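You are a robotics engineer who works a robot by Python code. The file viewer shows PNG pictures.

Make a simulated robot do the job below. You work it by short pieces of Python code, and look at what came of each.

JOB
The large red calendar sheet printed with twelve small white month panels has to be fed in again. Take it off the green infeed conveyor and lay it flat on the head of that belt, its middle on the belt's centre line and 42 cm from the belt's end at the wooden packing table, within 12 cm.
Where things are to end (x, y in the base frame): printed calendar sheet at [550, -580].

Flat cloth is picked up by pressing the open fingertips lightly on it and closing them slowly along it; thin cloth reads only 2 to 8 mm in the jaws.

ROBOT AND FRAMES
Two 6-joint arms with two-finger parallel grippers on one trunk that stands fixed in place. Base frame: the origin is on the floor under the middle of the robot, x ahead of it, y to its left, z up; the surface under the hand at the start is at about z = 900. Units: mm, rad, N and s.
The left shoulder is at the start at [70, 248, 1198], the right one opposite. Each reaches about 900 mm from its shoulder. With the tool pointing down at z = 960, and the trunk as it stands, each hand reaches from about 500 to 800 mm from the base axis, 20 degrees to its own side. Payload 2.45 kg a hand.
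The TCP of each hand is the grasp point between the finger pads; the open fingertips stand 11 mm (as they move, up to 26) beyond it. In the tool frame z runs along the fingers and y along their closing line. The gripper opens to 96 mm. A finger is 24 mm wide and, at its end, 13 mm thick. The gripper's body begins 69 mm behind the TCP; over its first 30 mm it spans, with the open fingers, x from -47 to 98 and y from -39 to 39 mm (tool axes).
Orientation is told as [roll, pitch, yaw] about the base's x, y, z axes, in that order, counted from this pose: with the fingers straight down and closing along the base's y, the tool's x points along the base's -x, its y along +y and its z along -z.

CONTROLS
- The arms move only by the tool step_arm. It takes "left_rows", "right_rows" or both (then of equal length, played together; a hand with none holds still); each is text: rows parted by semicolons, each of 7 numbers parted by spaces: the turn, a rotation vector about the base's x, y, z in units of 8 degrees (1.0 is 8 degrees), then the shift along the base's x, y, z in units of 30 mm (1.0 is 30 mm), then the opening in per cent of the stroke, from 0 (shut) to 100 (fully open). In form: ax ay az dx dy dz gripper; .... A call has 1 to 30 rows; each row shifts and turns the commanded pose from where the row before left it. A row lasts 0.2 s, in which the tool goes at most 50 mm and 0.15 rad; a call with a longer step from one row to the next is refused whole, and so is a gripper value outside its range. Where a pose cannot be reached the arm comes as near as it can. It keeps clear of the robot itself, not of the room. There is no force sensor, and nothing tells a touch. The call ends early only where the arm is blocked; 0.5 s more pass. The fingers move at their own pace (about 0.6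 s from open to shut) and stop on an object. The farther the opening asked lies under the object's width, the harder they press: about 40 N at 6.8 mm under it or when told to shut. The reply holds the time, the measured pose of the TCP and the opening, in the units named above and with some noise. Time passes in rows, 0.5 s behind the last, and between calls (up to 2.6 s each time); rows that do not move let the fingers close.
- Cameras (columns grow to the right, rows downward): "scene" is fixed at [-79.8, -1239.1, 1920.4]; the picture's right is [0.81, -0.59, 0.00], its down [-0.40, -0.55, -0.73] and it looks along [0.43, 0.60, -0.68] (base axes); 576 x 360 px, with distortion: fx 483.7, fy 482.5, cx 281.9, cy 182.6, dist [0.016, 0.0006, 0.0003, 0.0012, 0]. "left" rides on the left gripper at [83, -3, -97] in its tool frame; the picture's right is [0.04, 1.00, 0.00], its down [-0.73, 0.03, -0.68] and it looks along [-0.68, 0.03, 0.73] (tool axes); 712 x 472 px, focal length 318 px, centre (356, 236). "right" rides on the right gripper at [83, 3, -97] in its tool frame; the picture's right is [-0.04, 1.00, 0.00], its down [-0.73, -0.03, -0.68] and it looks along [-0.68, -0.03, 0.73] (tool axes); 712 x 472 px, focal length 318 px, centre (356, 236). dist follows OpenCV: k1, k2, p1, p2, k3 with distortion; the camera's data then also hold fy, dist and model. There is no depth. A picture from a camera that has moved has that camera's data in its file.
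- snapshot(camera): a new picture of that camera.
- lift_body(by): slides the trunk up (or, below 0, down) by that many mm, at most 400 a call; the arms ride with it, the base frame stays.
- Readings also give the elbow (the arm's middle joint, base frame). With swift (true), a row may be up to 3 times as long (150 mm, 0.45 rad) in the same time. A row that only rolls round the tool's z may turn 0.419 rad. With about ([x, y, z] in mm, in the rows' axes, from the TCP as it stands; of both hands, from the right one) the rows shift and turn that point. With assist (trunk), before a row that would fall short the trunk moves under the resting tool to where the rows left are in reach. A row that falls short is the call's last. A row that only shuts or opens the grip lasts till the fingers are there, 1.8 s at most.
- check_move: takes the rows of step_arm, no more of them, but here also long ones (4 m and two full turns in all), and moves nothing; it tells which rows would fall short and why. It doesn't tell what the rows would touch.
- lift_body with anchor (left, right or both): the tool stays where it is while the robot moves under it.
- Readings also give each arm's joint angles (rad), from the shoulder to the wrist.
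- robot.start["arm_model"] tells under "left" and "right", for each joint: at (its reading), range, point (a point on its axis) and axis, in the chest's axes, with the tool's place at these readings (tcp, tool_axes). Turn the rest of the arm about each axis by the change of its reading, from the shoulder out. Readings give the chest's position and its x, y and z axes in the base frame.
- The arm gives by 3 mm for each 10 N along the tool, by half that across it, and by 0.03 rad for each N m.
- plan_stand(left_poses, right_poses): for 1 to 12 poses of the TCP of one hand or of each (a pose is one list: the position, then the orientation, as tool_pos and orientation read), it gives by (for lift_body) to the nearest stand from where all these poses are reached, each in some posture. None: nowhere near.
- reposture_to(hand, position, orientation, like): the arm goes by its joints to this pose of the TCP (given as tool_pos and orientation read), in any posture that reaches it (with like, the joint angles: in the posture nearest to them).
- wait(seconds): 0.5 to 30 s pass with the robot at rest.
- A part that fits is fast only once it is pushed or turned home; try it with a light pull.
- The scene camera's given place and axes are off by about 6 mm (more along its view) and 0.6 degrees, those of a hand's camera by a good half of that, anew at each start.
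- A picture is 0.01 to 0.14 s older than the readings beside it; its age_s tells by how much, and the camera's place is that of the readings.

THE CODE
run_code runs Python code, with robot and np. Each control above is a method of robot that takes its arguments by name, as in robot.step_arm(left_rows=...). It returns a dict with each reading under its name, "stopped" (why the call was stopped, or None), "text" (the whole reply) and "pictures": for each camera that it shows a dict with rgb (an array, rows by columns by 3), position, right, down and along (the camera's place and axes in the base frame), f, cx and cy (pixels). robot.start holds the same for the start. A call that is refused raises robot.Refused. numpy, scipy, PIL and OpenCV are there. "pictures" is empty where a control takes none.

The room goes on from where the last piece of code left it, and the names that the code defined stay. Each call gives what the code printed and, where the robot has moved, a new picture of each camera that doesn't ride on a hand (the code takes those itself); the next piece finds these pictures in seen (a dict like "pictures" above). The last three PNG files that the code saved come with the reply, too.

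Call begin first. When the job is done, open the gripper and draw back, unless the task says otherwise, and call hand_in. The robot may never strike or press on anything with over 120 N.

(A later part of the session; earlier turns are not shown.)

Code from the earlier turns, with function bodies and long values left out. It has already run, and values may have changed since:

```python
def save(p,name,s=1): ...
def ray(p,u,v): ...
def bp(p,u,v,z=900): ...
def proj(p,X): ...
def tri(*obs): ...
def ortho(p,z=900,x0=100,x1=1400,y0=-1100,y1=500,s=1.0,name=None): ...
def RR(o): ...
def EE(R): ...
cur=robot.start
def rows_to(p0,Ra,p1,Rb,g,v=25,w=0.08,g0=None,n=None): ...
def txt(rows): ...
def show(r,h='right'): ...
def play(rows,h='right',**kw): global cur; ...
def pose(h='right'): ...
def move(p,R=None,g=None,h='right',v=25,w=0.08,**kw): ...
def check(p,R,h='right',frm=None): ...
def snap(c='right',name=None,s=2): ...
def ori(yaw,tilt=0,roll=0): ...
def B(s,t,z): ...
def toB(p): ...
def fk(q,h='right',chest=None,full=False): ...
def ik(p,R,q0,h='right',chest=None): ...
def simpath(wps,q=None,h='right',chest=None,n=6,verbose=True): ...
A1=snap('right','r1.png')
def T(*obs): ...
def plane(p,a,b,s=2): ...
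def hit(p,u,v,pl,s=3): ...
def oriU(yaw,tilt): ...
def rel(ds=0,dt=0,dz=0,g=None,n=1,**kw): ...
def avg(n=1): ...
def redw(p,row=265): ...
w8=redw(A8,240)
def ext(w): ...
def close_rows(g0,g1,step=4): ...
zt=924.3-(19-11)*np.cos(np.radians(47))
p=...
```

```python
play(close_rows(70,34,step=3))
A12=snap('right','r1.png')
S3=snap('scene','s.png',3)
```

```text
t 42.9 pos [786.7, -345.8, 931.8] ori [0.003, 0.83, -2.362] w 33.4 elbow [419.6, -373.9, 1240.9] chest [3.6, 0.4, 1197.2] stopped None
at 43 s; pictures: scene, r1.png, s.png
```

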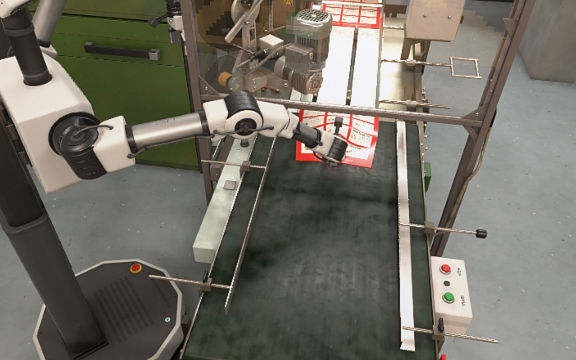

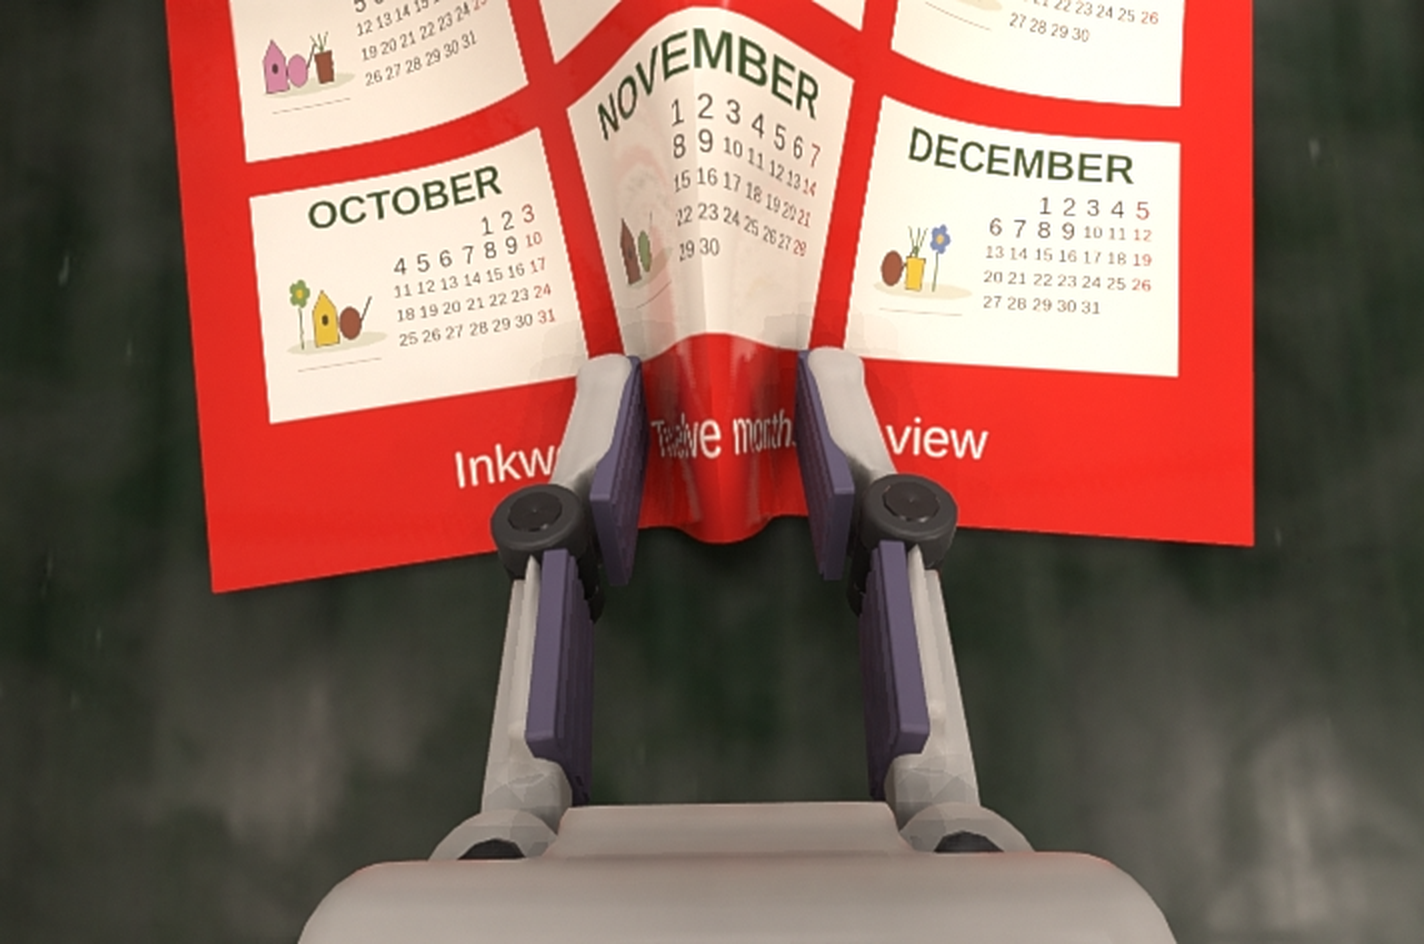

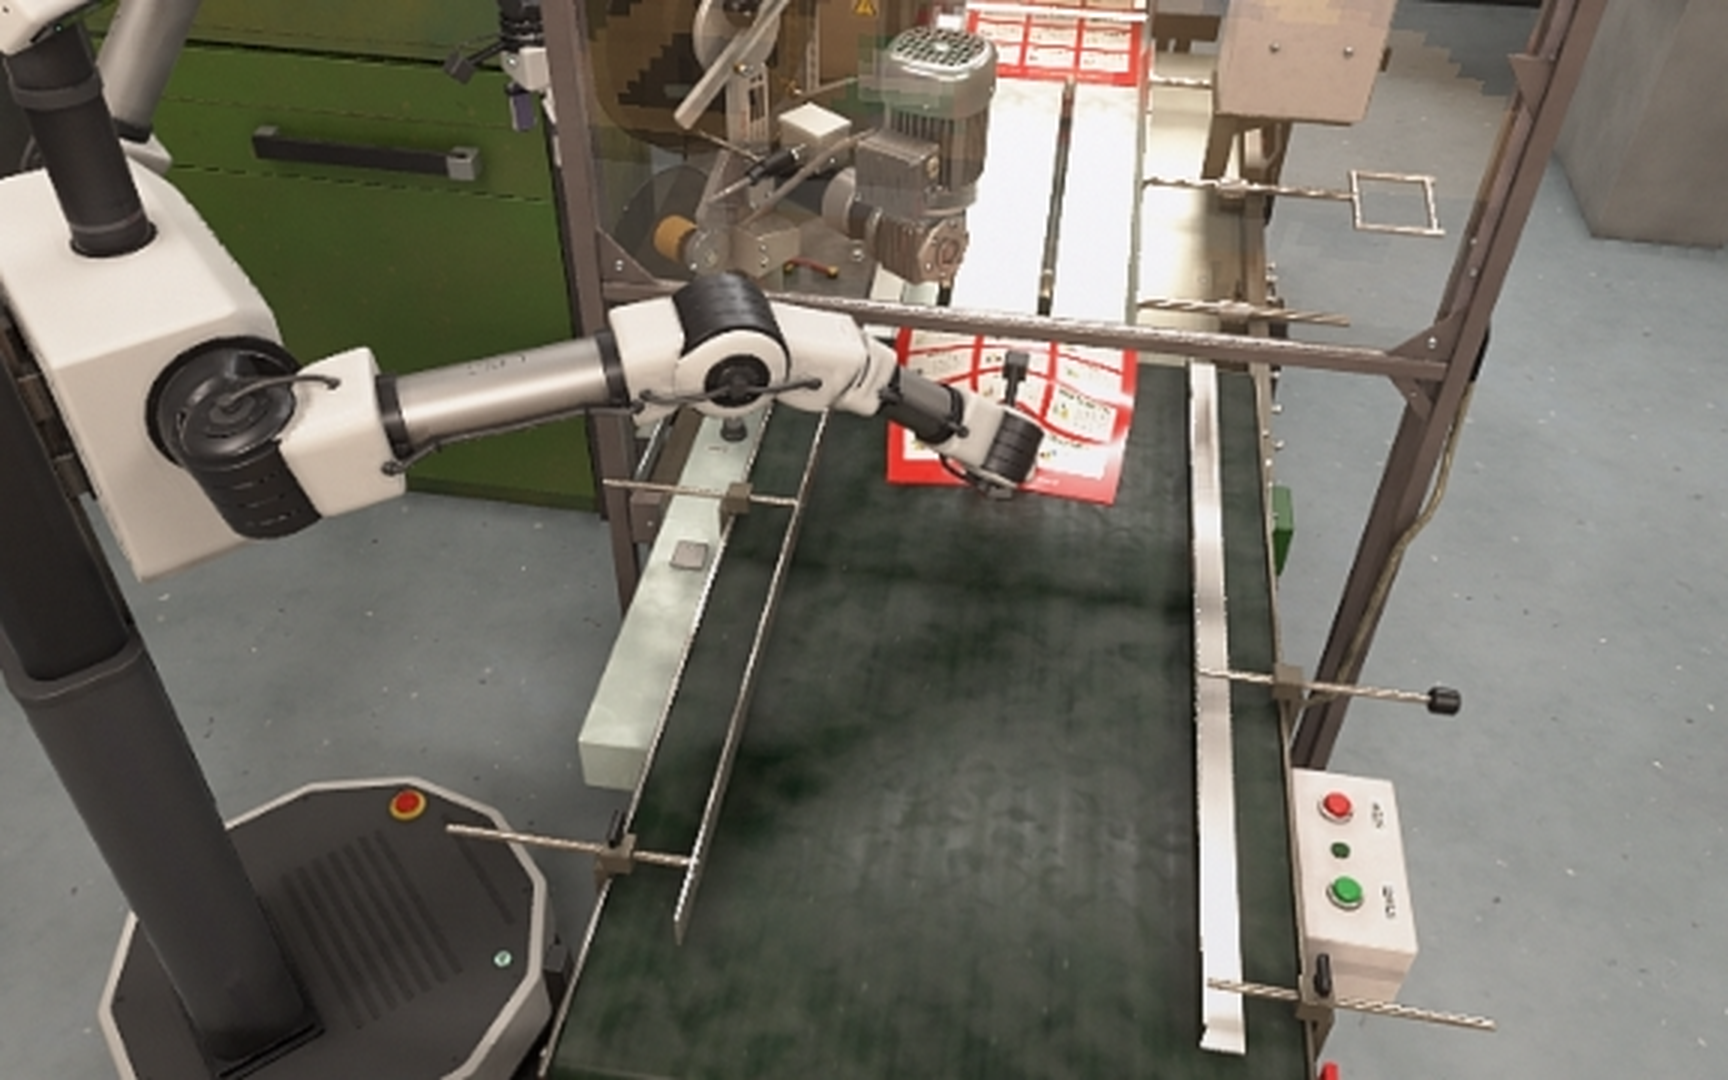

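```python
play(close_rows(34,0,step=3)+[[0,0,0,0,0,0,0]]*2)
A13=snap('right','r1.png')
q=simpath([(B(230,-800,950),oriU(45,47)),(B(100,-800,980),oriU(45,47)),(B(20,-830,1100),oriU(45,40)),(B(20,-830,1250),oriU(45,30)),(B(-160,-800,935),oriU(45,25))],n=3)
```

```text
t 45.8 pos [787.3, -346.6, 929.7] ori [0.001, 0.832, -2.365] w 8.0 elbow [423.1, -374.6, 1238.3] chest [4.0, 0.2, 1197.1] stopped None
[ 284.3 -798.4  937.5] [ 1.83  0.4   0.    0.95  1.02 -0.79  1.23] 0.0 elb [  15.8 -568.9 1256. ] wr [ 132.  -797.6 1077.1]
[ 257.2 -799.2  943.8] [ 1.88  0.45  0.    1.03  0.99 -0.78  1.19] 0.0 elb [  -4.7 -573.7 1271. ] wr [ 105.4 -798.8 1084. ]
[ 230. -800.  950.] [ 1.93  0.5   0.    1.09  0.95 -0.78  1.16] 0.0 elb [ -26.8 -577.7 1283.6] wr [  78.9 -800.  1090.9]
[ 186.7 -800.   960. ] [ 2.01  0.6   0.    1.18  0.87 -0.77  1.13] 0.0 elb [ -66.1 -581.8 1300.4] wr [  35.5 -800.  1100.9]
[ 143.3 -800.   970. ] [ 2.09  0.7   0.    1.25  0.75 -0.76  1.14] 0.0 elb [-109.  -582.8 1311.7] wr [  -7.8 -800.  1110.9]
[ 100. -800.  980.] [ 2.17  0.81  0.    1.3   0.6  -0.75  1.17] 0.0 elb [-154.6 -580.  1317.4] wr [ -51.1 -800.  1120.9]
[  73.3 -810.  1020. ] [ 2.29  0.87  0.    1.28  0.36 -0.8   1.37] 0.0 elb [-183.3 -570.3 1333.9] wr [ -71.9 -810.  1166.9]
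[  46.7 -820.  1060. ] [ 2.39  0.9   0.    1.23  0.16 -0.88  1.53] 0.0 elb [-205.2 -560.7 1346.2] wr [ -92.5 -820.1 1212.7]
[  20. -830. 1100.] [ 2.47  0.92  0.    1.16  0.03 -1.    1.63] 0.0 elb [-218.8 -552.6 1356. ] wr [-112.8 -830.1 1258.2]
[  20. -830. 1150.] [ 2.53  0.87  0.    1.11 -0.05 -1.1   1.74] 0.0 elb [-210.3 -543.  1378.7] wr [-103.4 -830.1 1315.7]
[  20. -830. 1200.] [ 2.56  0.8   0.    1.01 -0.08 -1.22  1.81] 0.0 elb [-194.3 -535.1 1398.2] wr [ -93.5 -830.1 1372.6]
[  20. -830. 1250.] [ 2.54  0.73  0.    0.87 -0.08 -1.38  1.85] 0.0 elb [-171.1 -530.4 1411.8] wr [ -83.3 -830.1 1428.9]
[ -40. -820. 1145.] [ 2.65  0.95  0.    1.16 -0.35 -1.17  1.86] 0.0 elb [-249.2 -531.8 1375.4] wr [-138.1 -820.1 1326.8]
[-100. -810. 1040.] [ 2.7   1.2   0.    1.27 -0.62 -1.07  1.87] 0.0 elb [-310.5 -532.6 1307.8] wr [-192.7 -810.1 1224.6]
[-160. -800.  935.] [ 2.64  1.39  0.    1.25 -0.77 -1.01  1.79] 0.0 elb [-344.2 -527.2 1240.2] wr [-247.3 -800.1 1122.2]
at 46 s; pictures: scene, r1.png
```

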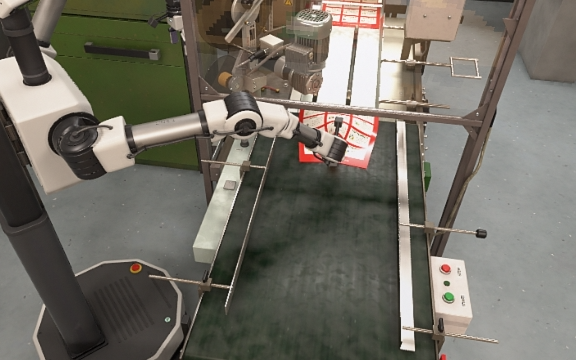

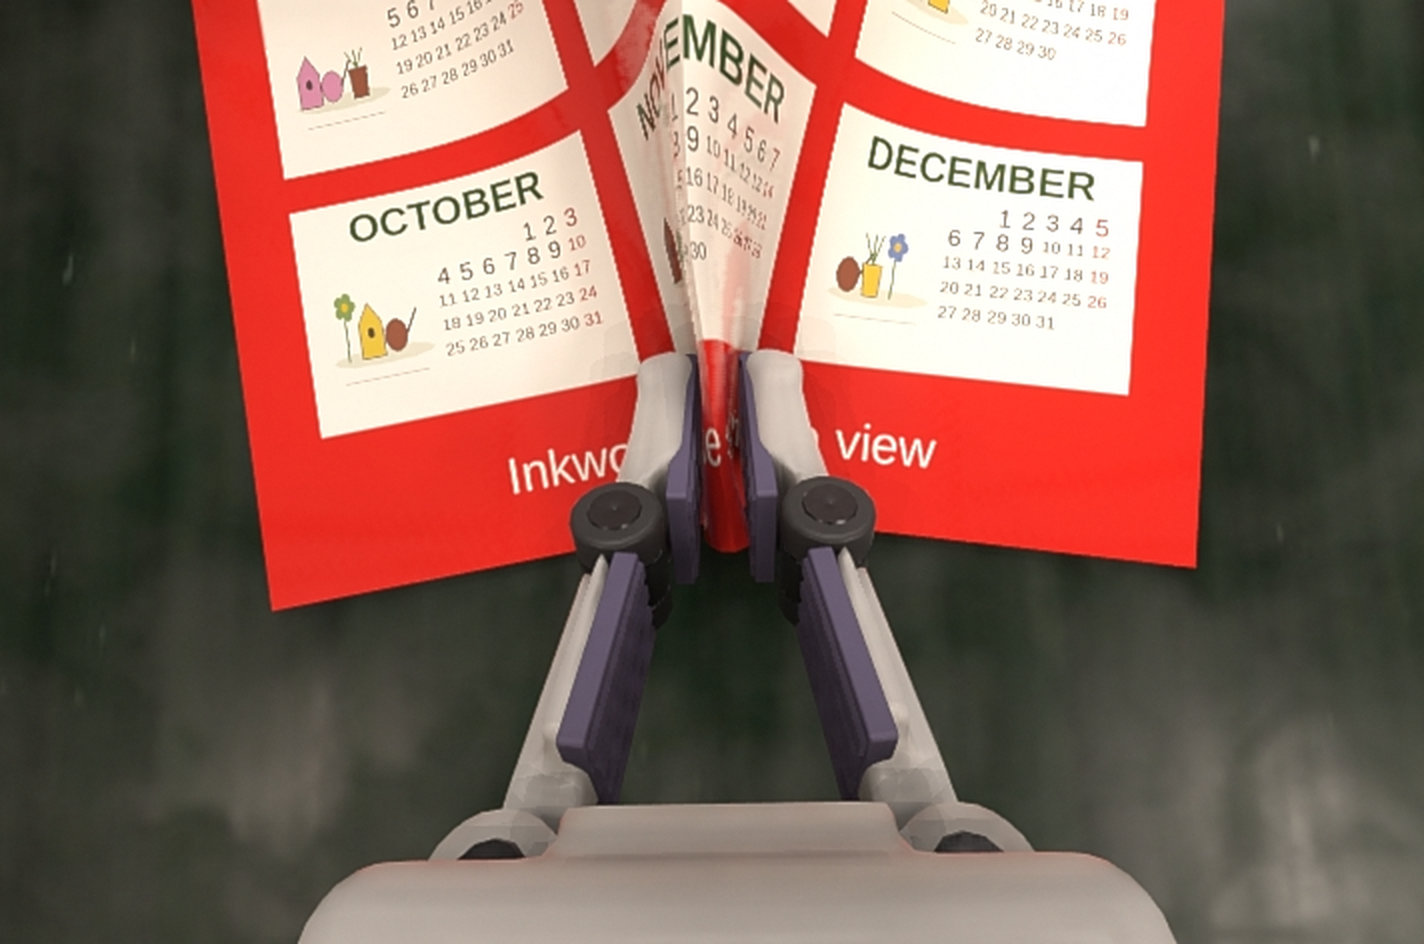

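```python
rel(ds=-10,dz=14,n=4)
rel(ds=-70,dz=12,n=8)
A14=snap('right','r1.png')
S3=snap('scene','s.png',3)
```

```text
t 47.1 pos [779.8, -352.8, 937.0] ori [-0.002, 0.827, -2.363] w 7.4 elbow [418.3, -382.8, 1251.5] chest [4.8, -0.0, 1198.3] stopped None
t 49.2 pos [729.4, -403.0, 950.3] ori [-0.003, 0.822, -2.359] w 7.4 elbow [388.1, -429.6, 1287.2] chest [4.7, -0.4, 1198.3] stopped None
at 49 s; pictures: scene, r1.png, s.png
```

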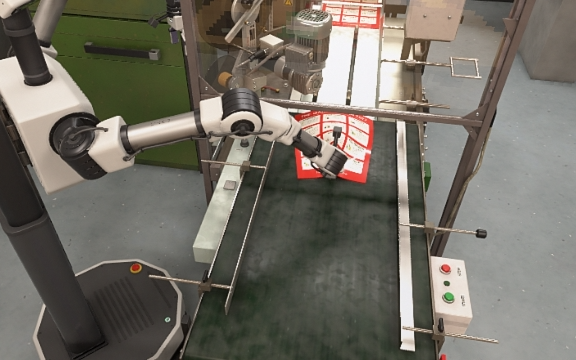

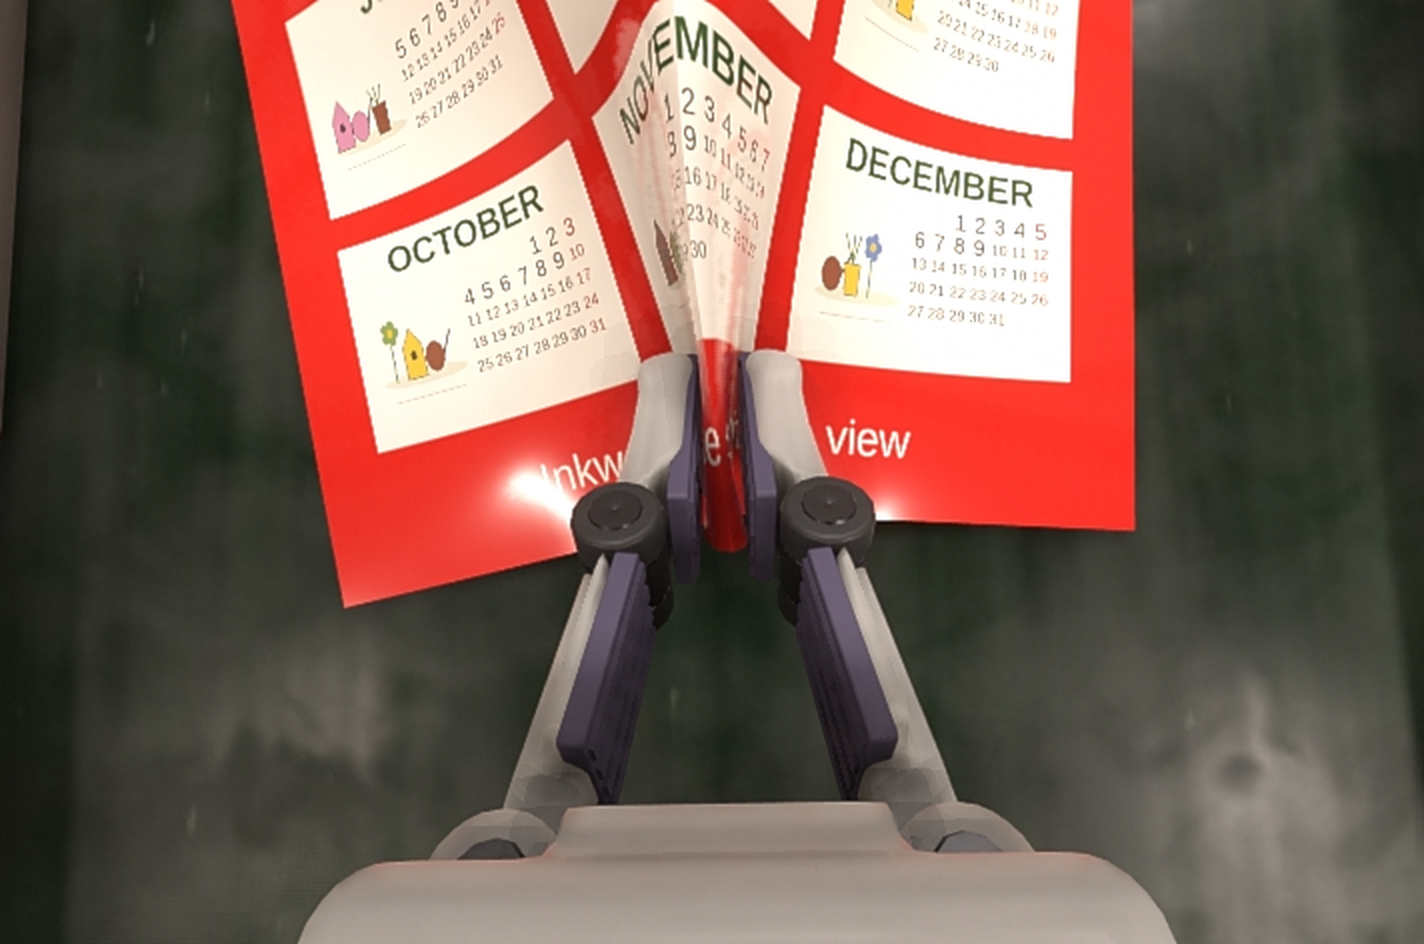

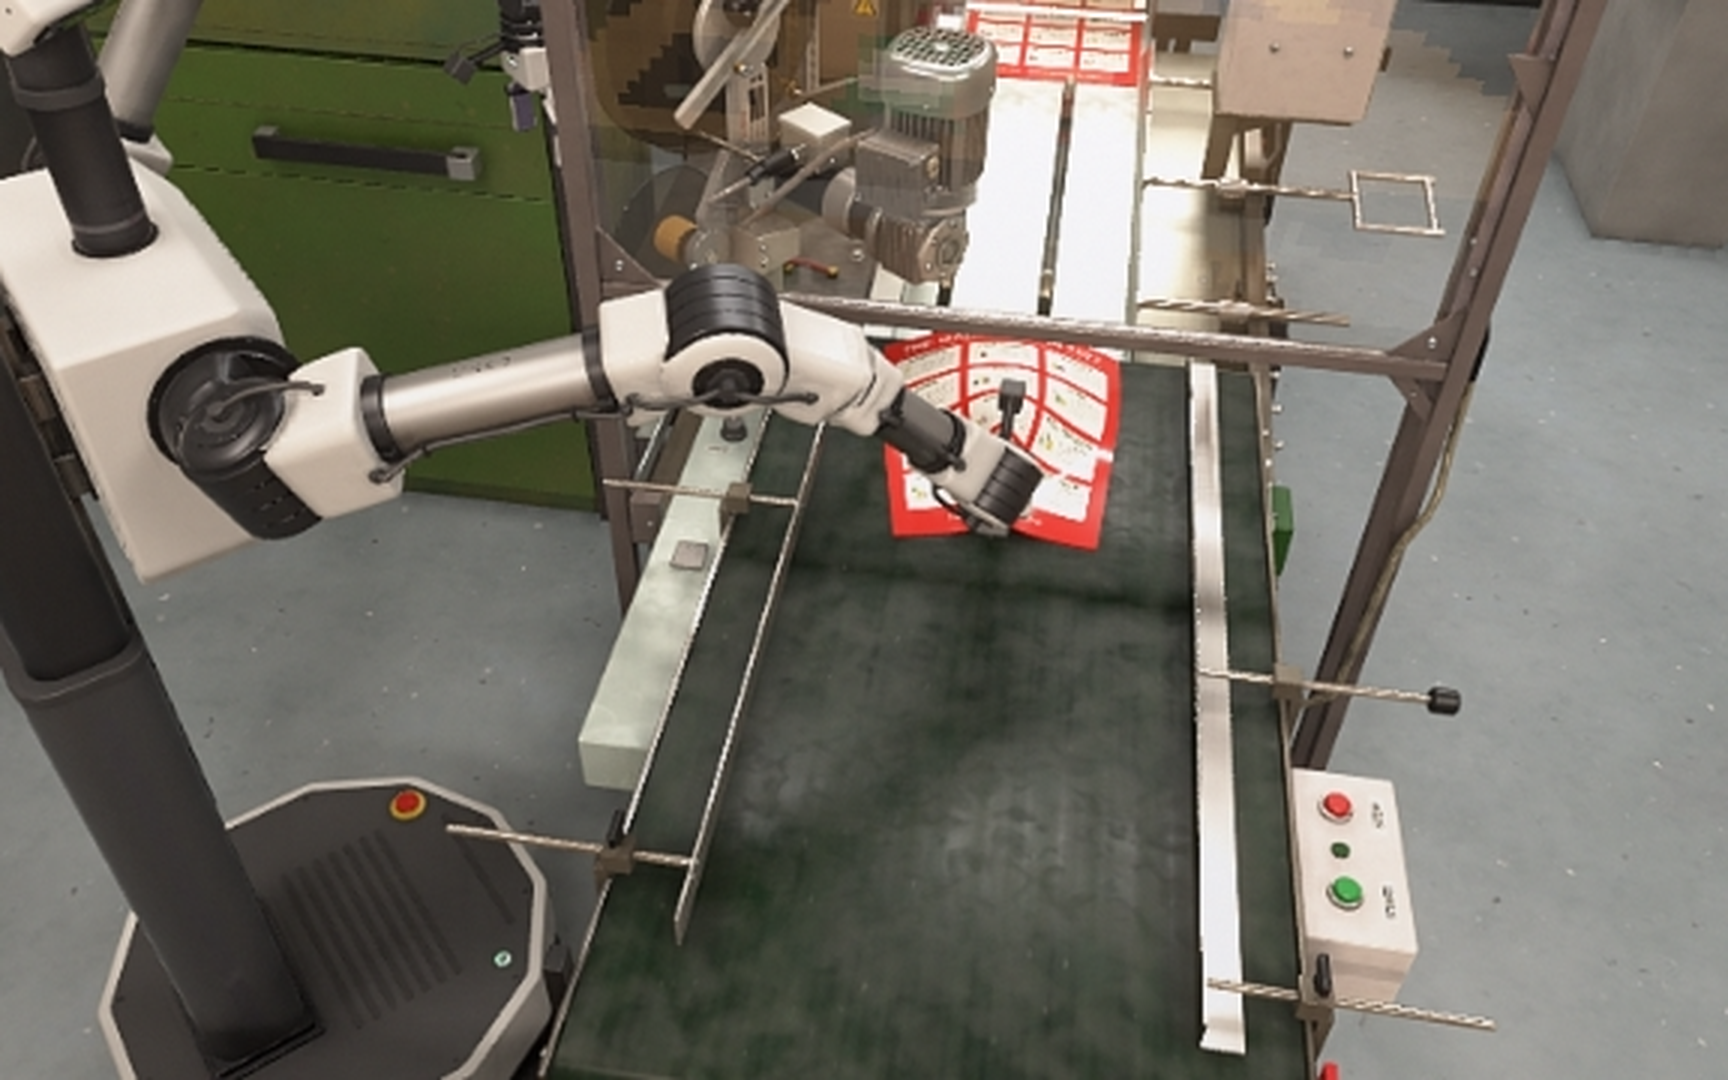

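```python
move(B(130,-800,955),oriU(45,47),v=12)
move(B(30,-810,1060),oriU(45,47),v=12)
A15=snap('right','r1.png')
S3=snap('scene','s.png',3)
```

```text
t 51.3 pos [658.8, -473.6, 953.9] ori [-0.001, 0.822, -2.359] w 7.4 elbow [328.7, -500.5, 1308.1] chest [6.9, -2.1, 1197.0] stopped None
t 54.4 pos [593.8, -551.9, 1059.8] ori [0.001, 0.816, -2.357] w 6.8 elbow [216.2, -569.6, 1336.3] chest [6.5, -2.5, 1197.0] stopped None
at 55 s; pictures: scene, r1.png, s.png
```

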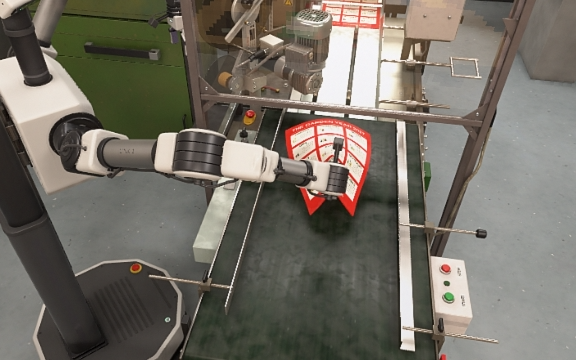

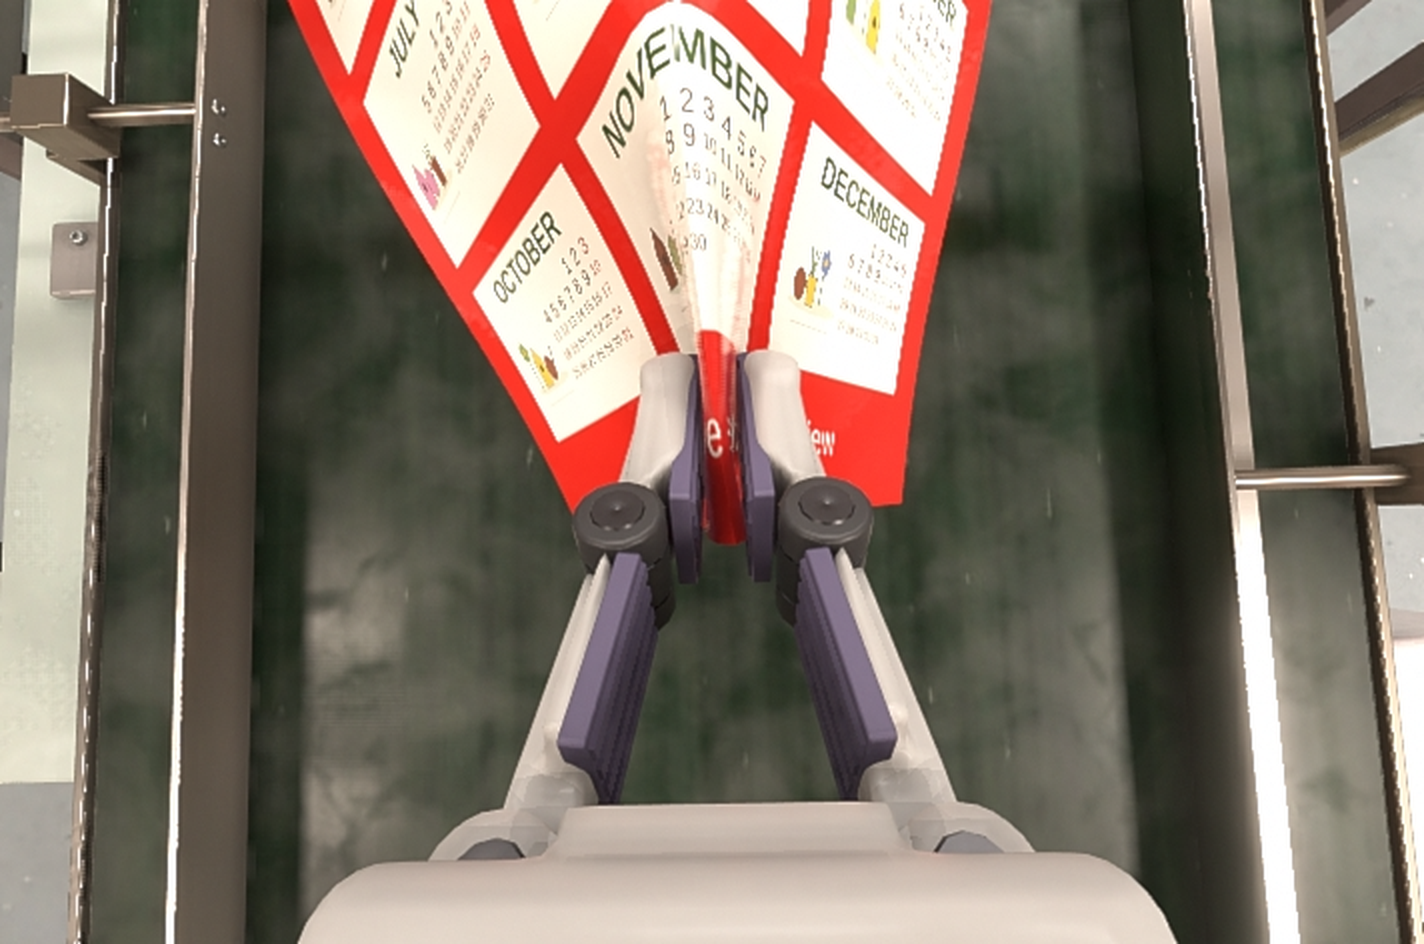

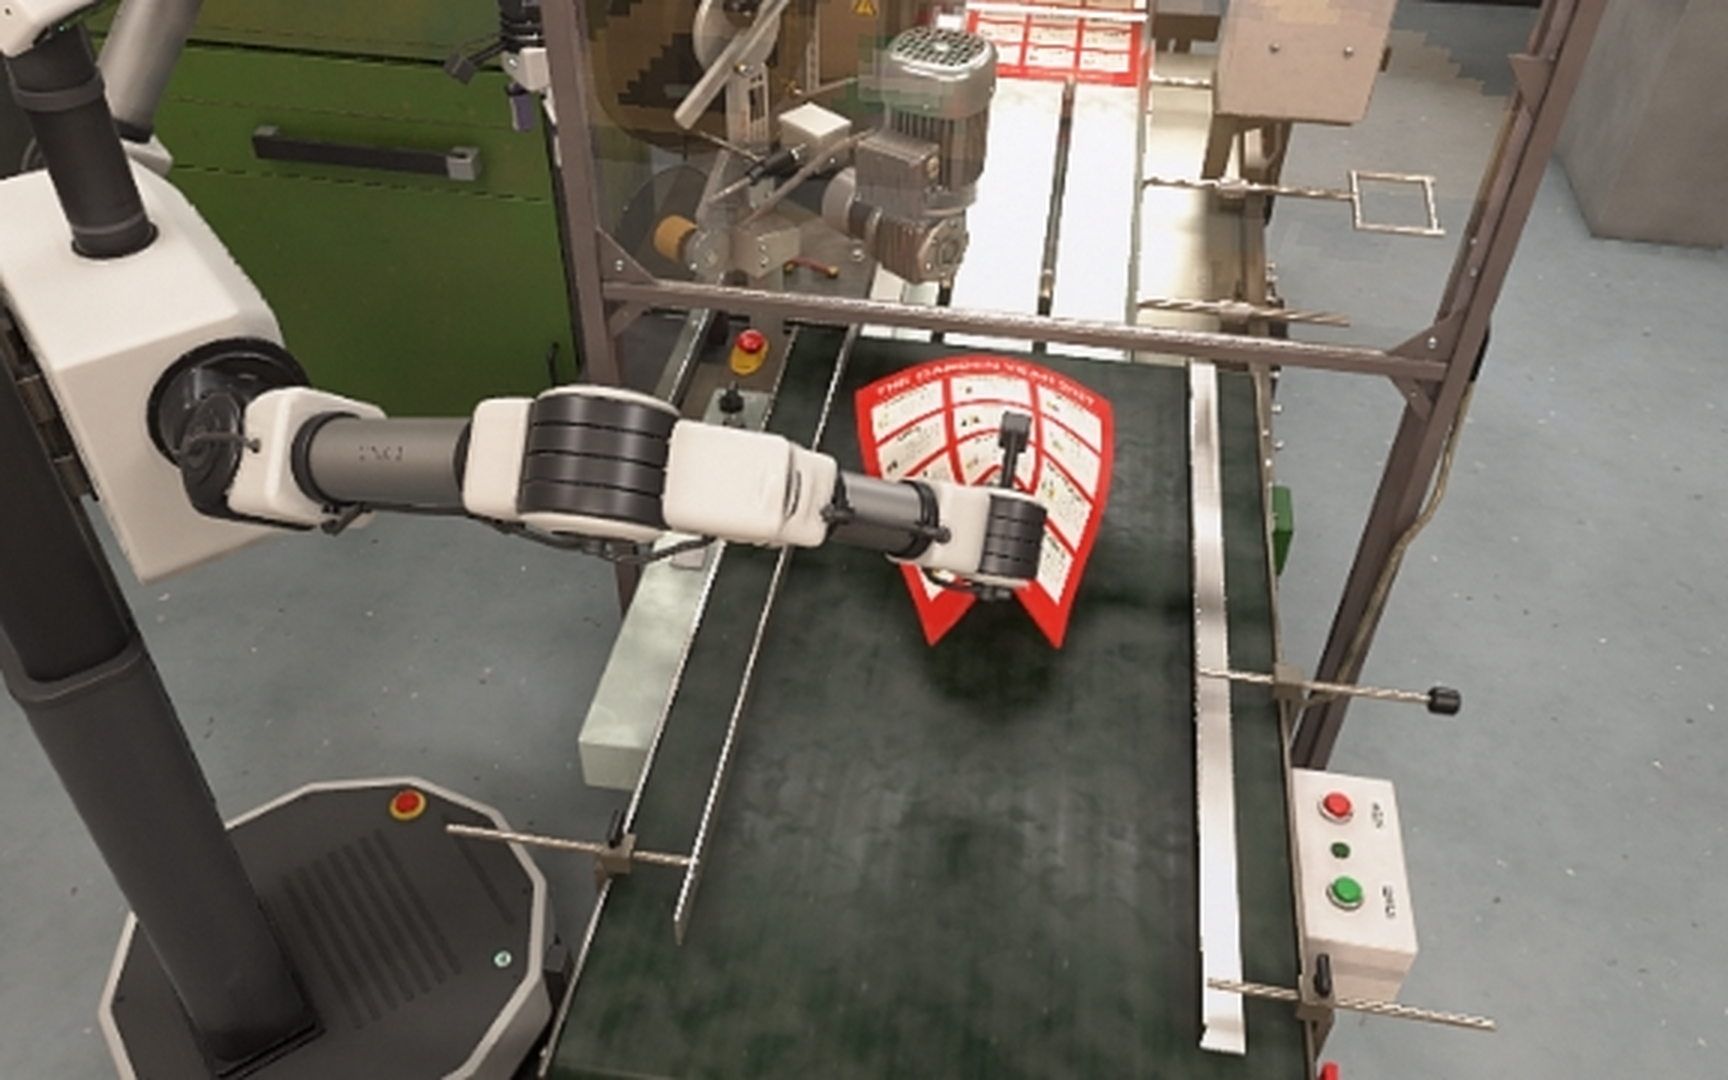

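```python
print(toB([550,-580,900]))
print(toB(bp(A1,1317/2,704/2,911)),toB(bp(A1,1293/2,507/2,911)),toB(bp(A1,1317/2,704/2,904)),toB(bp(A1,1293/2,507/2,904)))
qc=np.array(cur['right_joint angles'])
for dzc in [0,50,100,150]:
  ch=np.array(cur['chest position'])+[0,0,dzc]
  for s_ in [-178,-150]:
    for tilt in [47,40,35,30]:
        q,e=ik(B(s_,-800,932),oriU(45,tilt),qc,chest=ch);pts=fk(q,chest=ch,full=True)[2]
        print(dzc,s_,tilt,q.round(2),round(e,1),'elb',toB(pts[3]),'wr',toB(pts[5]))
```

```text
[ -21.2 -799.   900. ]
[ 640.5 -655.3  911. ] [ 297.5 -653.5  911. ] [ 664.6 -652.5  904. ] [ 310.6 -650.7  904. ]
0 -178 47 [ 2.7   1.57  0.    1.08 -0.45 -1.14  1.43] 1.9 elb [-370.3 -513.1 1183.8] wr [-329.  -802.3 1072.2]
0 -178 40 [ 2.77  1.57  0.    1.12 -0.65 -1.13  1.58] 4.3 elb [-369.7 -513.7 1185.9] wr [-310.2 -805.1 1089.1]
0 -178 35 [ 2.82  1.57  0.    1.16 -0.8  -1.14  1.68] 4.5 elb [-369.3 -514.1 1187.3] wr [-295.6 -805.2 1100.2]
0 -178 30 [ 2.86  1.57  0.    1.2  -0.93 -1.15  1.79] 3.3 elb [-369.1 -514.4 1188.5] wr [-280.4 -803.9 1110.3]
0 -150 47 [ 2.55  1.47  0.    1.15 -0.27 -1.03  1.37] 0.0 elb [-356.1 -524.7 1210.6] wr [-301.1 -800.  1072.9]
0 -150 40 [ 2.67  1.5   0.    1.2  -0.54 -1.02  1.57] 0.0 elb [-361.1 -520.9 1207.5] wr [-282.8 -800.1 1090.2]
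0 -150 35 [ 2.68  1.47  0.    1.23 -0.65 -1.01  1.66] 0.0 elb [-357.7 -523.2 1216. ] wr [-268.5 -800.1 1101.2]
0 -150 30 [ 2.65  1.43  0.    1.26 -0.71 -0.99  1.74] 0.0 elb [-350.6 -527.5 1229.4] wr [-253.3 -800.1 1110.9]
50 -178 47 [ 2.07  1.31  0.    1.01  0.29 -1.09  0.98] 0.0 elb [-311.2 -554.6 1265.8] wr [-329.1 -800.  1072.9]
50 -178 40 [ 2.22  1.35  0.    1.08 -0.   -0.98  1.17] 0.0 elb [-323.7 -546.6 1272.9] wr [-310.8 -800.  1090.2]
50 -178 35 [ 2.31  1.36  0.    1.12 -0.2  -0.93  1.31] 0.0 elb [-328.6 -543.2 1276.6] wr [-296.5 -800.  1101.2]
50 -178 30 [ 2.36  1.36  0.    1.16 -0.37 -0.9   1.45] 0.0 elb [-329.4 -542.2 1281.2] wr [-281.3 -800.1 1110.9]
50 -150 47 [ 2.08  1.28  0.    1.07  0.31 -1.02  0.99] 0.0 elb [-301.1 -559.6 1272.9] wr [-301.1 -800.  1072.9]
50 -150 40 [ 2.2   1.3   0.    1.13  0.05 -0.92  1.17] 0.0 elb [-309.6 -554.2 1281.6] wr [-282.8 -800.  1090.2]
50 -150 35 [ 2.26  1.3   0.    1.17 -0.12 -0.87  1.3 ] 0.0 elb [-311.5 -552.4 1287.3] wr [-268.5 -800.  1101.2]
50 -150 30 [ 2.3   1.29  0.    1.2  -0.27 -0.84  1.43] 0.0 elb [-309.8 -552.6 1293.5] wr [-253.3 -800.1 1110.9]
100 -178 47 [ 1.68  1.17  0.    0.88  0.71 -1.19  0.77] 0.0 elb [-263.3 -577.8 1282.8] wr [-329.1 -800.  1072.9]
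100 -178 40 [ 1.84  1.2   0.    0.98  0.47 -1.02  0.89] 0.0 elb [-273. -574. 1303.] wr [-310.8 -800.  1090.2]
100 -178 35 [ 1.92  1.21  0.    1.03  0.3  -0.93  1.  ] 0.0 elb [-277.9 -571.5 1313.9] wr [-296.5 -800.  1101.2]
100 -178 30 [ 1.99  1.22  0.    1.08  0.12 -0.85  1.12] 0.0 elb [-280.3 -569.9 1322.6] wr [-281.3 -800.  1110.9]
100 -150 47 [ 1.73  1.15  0.    0.95  0.7  -1.12  0.78] 0.0 elb [-254.6 -581.4 1291.5] wr [-301.1 -800.  1072.9]
100 -150 40 [ 1.86  1.17  0.    1.03  0.48 -0.96  0.9 ] 0.0 elb [-262.1 -578.3 1309.8] wr [-282.8 -800.  1090.2]
100 -150 35 [ 1.93  1.17  0.    1.08  0.32 -0.87  1.01] 0.0 elb [-265.  -576.7 1320. ] wr [-268.5 -800.  1101.2]
100 -150 30 [ 1.99  1.17  0.    1.12  0.16 -0.8   1.14] 0.0 elb [-265.1 -575.9 1328.7] wr [-253.3 -800.  1110.9]
150 -178 47 [ 1.34  1.05  0.    0.7   1.03 -1.31  0.71] 0.0 elb [-230.8 -581.8 1274.1] wr [-329.1 -800.  1072.9]
150 -178 40 [ 1.51  1.08  0.    0.83  0.82 -1.13  0.75] 0.0 elb [-234.  -585.8 1304.7] wr [-310.8 -800.  1090.2]
150 -178 35 [ 1.6   1.09  0.    0.9   0.67 -1.01  0.81] 0.0 elb [-236.2 -586.7 1321.8] wr [-296.5 -800.  1101.2]
150 -178 30 [ 1.68  1.1   0.    0.96  0.52 -0.9   0.9 ] 0.0 elb [-237.3 -587.1 1335.6] wr [-281.3 -800.  1110.9]
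150 -150 47 [ 1.42  1.03  0.    0.78  1.   -1.23  0.7 ] 0.0 elb [-220.3 -587.2 1287.3] wr [-301.1 -800.  1072.9]
150 -150 40 [ 1.56  1.05  0.    0.89  0.8  -1.06  0.76] 0.0 elb [-223.3 -589.9 1314. ] wr [-282.8 -800.  1090.2]
150 -150 35 [ 1.64  1.06  0.    0.95  0.66 -0.95  0.83] 0.0 elb [-224.6 -590.6 1329.2] wr [-268.5 -800.  1101.2]
150 -150 30 [ 1.71  1.06  0.    1.01  0.52 -0.85  0.92] 0.0 elb [-224.3 -591.  1341.7] wr [-253.3 -800.  1110.9]
at 55 s; pictures: none, as the robot has not moved
```

```python
r=robot.lift_body(by=45,anchor='both');cur=r;show(r);print(r['left_tool_pos'])
simpath([(B(-50,-800,1030),oriU(45,47)),(B(-130,-799,965),oriU(45,47)),(B(-178,-799,933),oriU(45,47))],n=2)
check(B(-178,-799,933),oriU(45,47))
move(B(-50,-802,1030),oriU(45,47),v=12)
move(B(-120,-800,970),oriU(45,47),v=10)
A16=snap('right','r1.png')
S3=snap('scene','s.png',3)
```

```text
t 56.6 pos [593.6, -552.0, 1059.4] ori [0.001, 0.816, -2.357] w 6.8 elbow [231.8, -563.6, 1367.3] chest [4.7, -2.3, 1241.4] stopped None
[563.9, 246.8, 1130.7]
[ -11.  -803.8 1046.6] [ 2.43  1.12  0.    1.33  0.08 -0.82  1.41] 0.0 elb [-274.  -557.1 1344.6] wr [-162.  -803.2 1187.6]
[ -50. -800. 1030.] [ 2.5   1.25  0.    1.31 -0.07 -0.86  1.44] 0.0 elb [-308.6 -546.6 1319.1] wr [-201.1 -800.1 1170.9]
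[ -90.  -799.5  997.5] [ 2.46  1.33  0.    1.25 -0.1  -0.91  1.37] 0.0 elb [-325.6 -541.5 1293.5] wr [-241.1 -799.5 1138.4]
[-130. -799.  965.] [ 2.36  1.36  0.    1.16 -0.   -0.97  1.23] 0.0 elb [-329.3 -541.5 1276.5] wr [-281.1 -799.  1105.9]
[-154. -799.  949.] [ 2.26  1.35  0.    1.1   0.09 -1.01  1.13] 0.0 elb [-326.5 -543.9 1269.5] wr [-305.1 -799.  1089.9]
[-178. -799.  933.] [ 2.12  1.33  0.    1.02  0.23 -1.08  1.02] 0.0 elb [-318.4 -549.5 1262. ] wr [-329.1 -799.  1073.9]
every row is in reach
t 59.4 pos [532.1, -602.2, 1030.0] ori [0.002, 0.822, -2.352] w 6.8 elbow [163.8, -603.9, 1320.4] chest [4.2, -2.6, 1241.4] stopped None
t 61.8 pos [480.5, -650.3, 971.0] ori [-0.002, 0.823, -2.361] w 7.5 elbow [141.6, -617.2, 1275.5] chest [4.8, -2.5, 1241.2] stopped None
at 62 s; pictures: scene, r1.png, s.png
```

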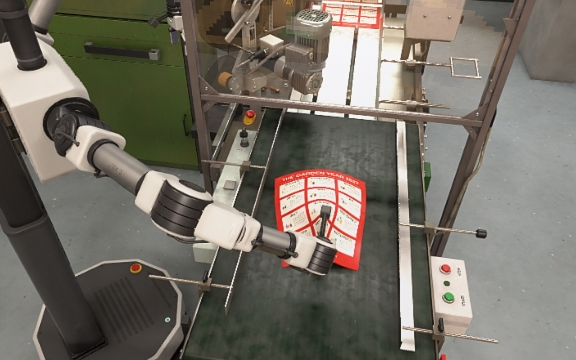

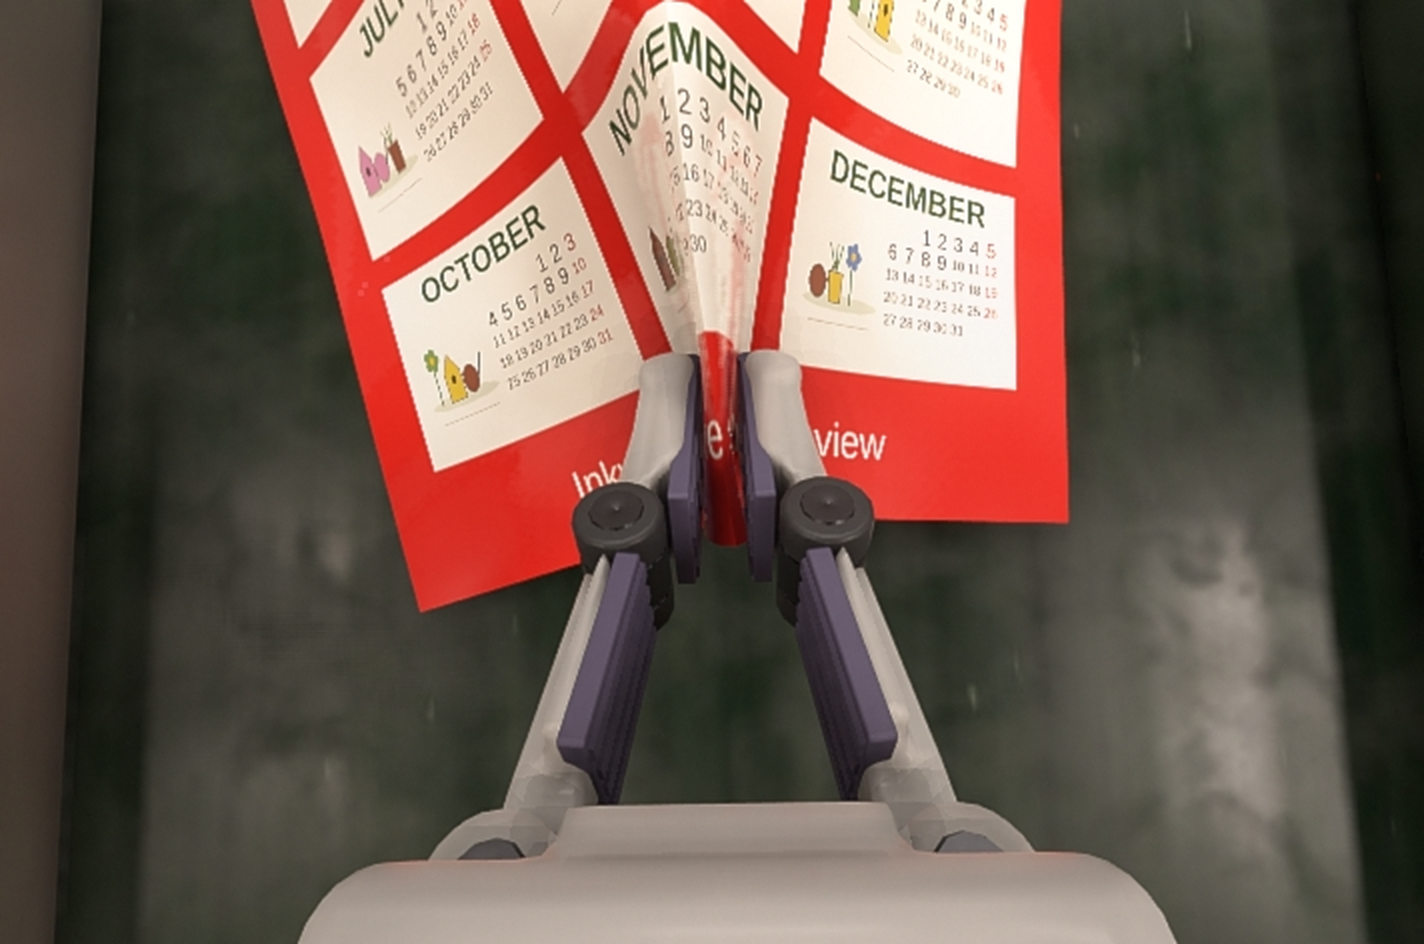

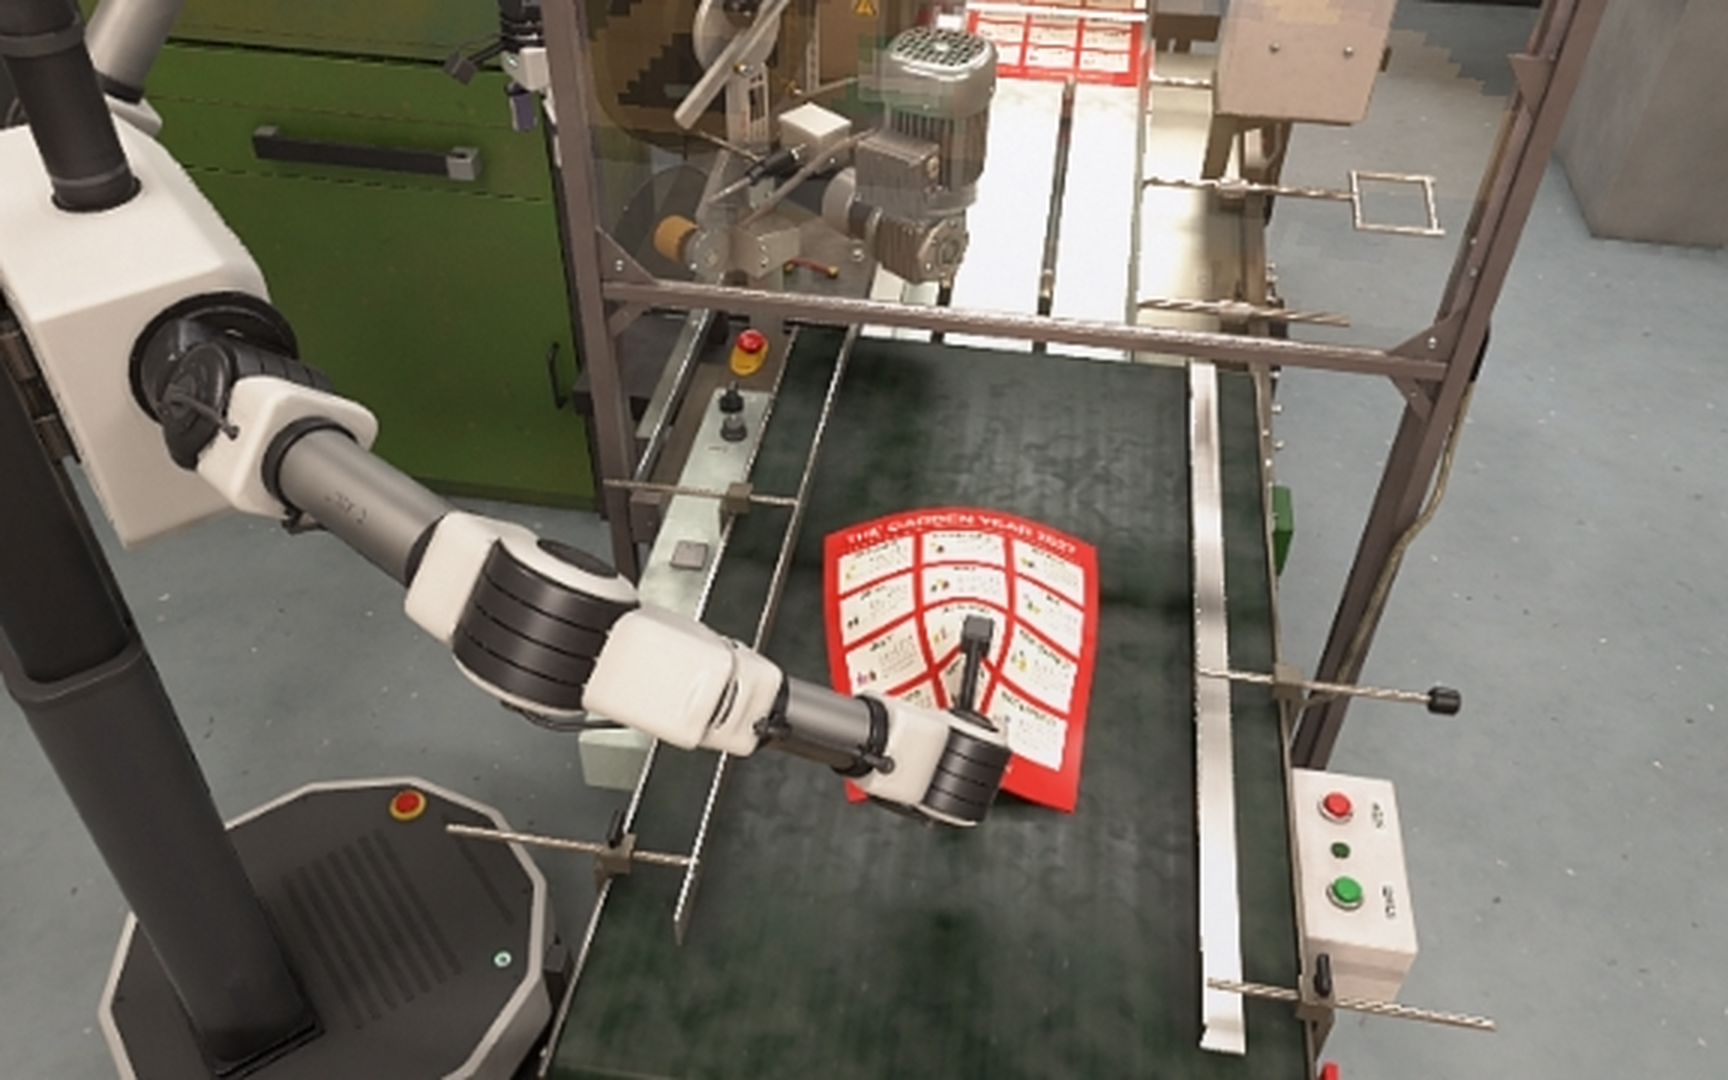

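```python
print(toB(bp(S3,824/3,536/3,904)),toB(bp(S3,1098/3,547/3,904)),toB(bp(S3,848/3,800/3,904)),toB(bp(S3,1074/3,810/3,904)))
move(B(-180,-800,934),oriU(42,47),v=7)
A17=snap('right','r1.png')
S3=snap('scene','s.png',3)
```

```text
[ 167.3 -619.5  904. ] [ 195.6 -901.4  904. ] [-165.8 -698.1  904. ] [-145.2 -892.   904. ]
t 64.3 pos [437.9, -692.1, 934.4] ori [-0.003, 0.826, -2.409] w 7.6 elbow [132.8, -618.3, 1256.3] chest [5.6, -2.1, 1241.5] stopped None
at 64 s; pictures: scene, r1.png, s.png
```

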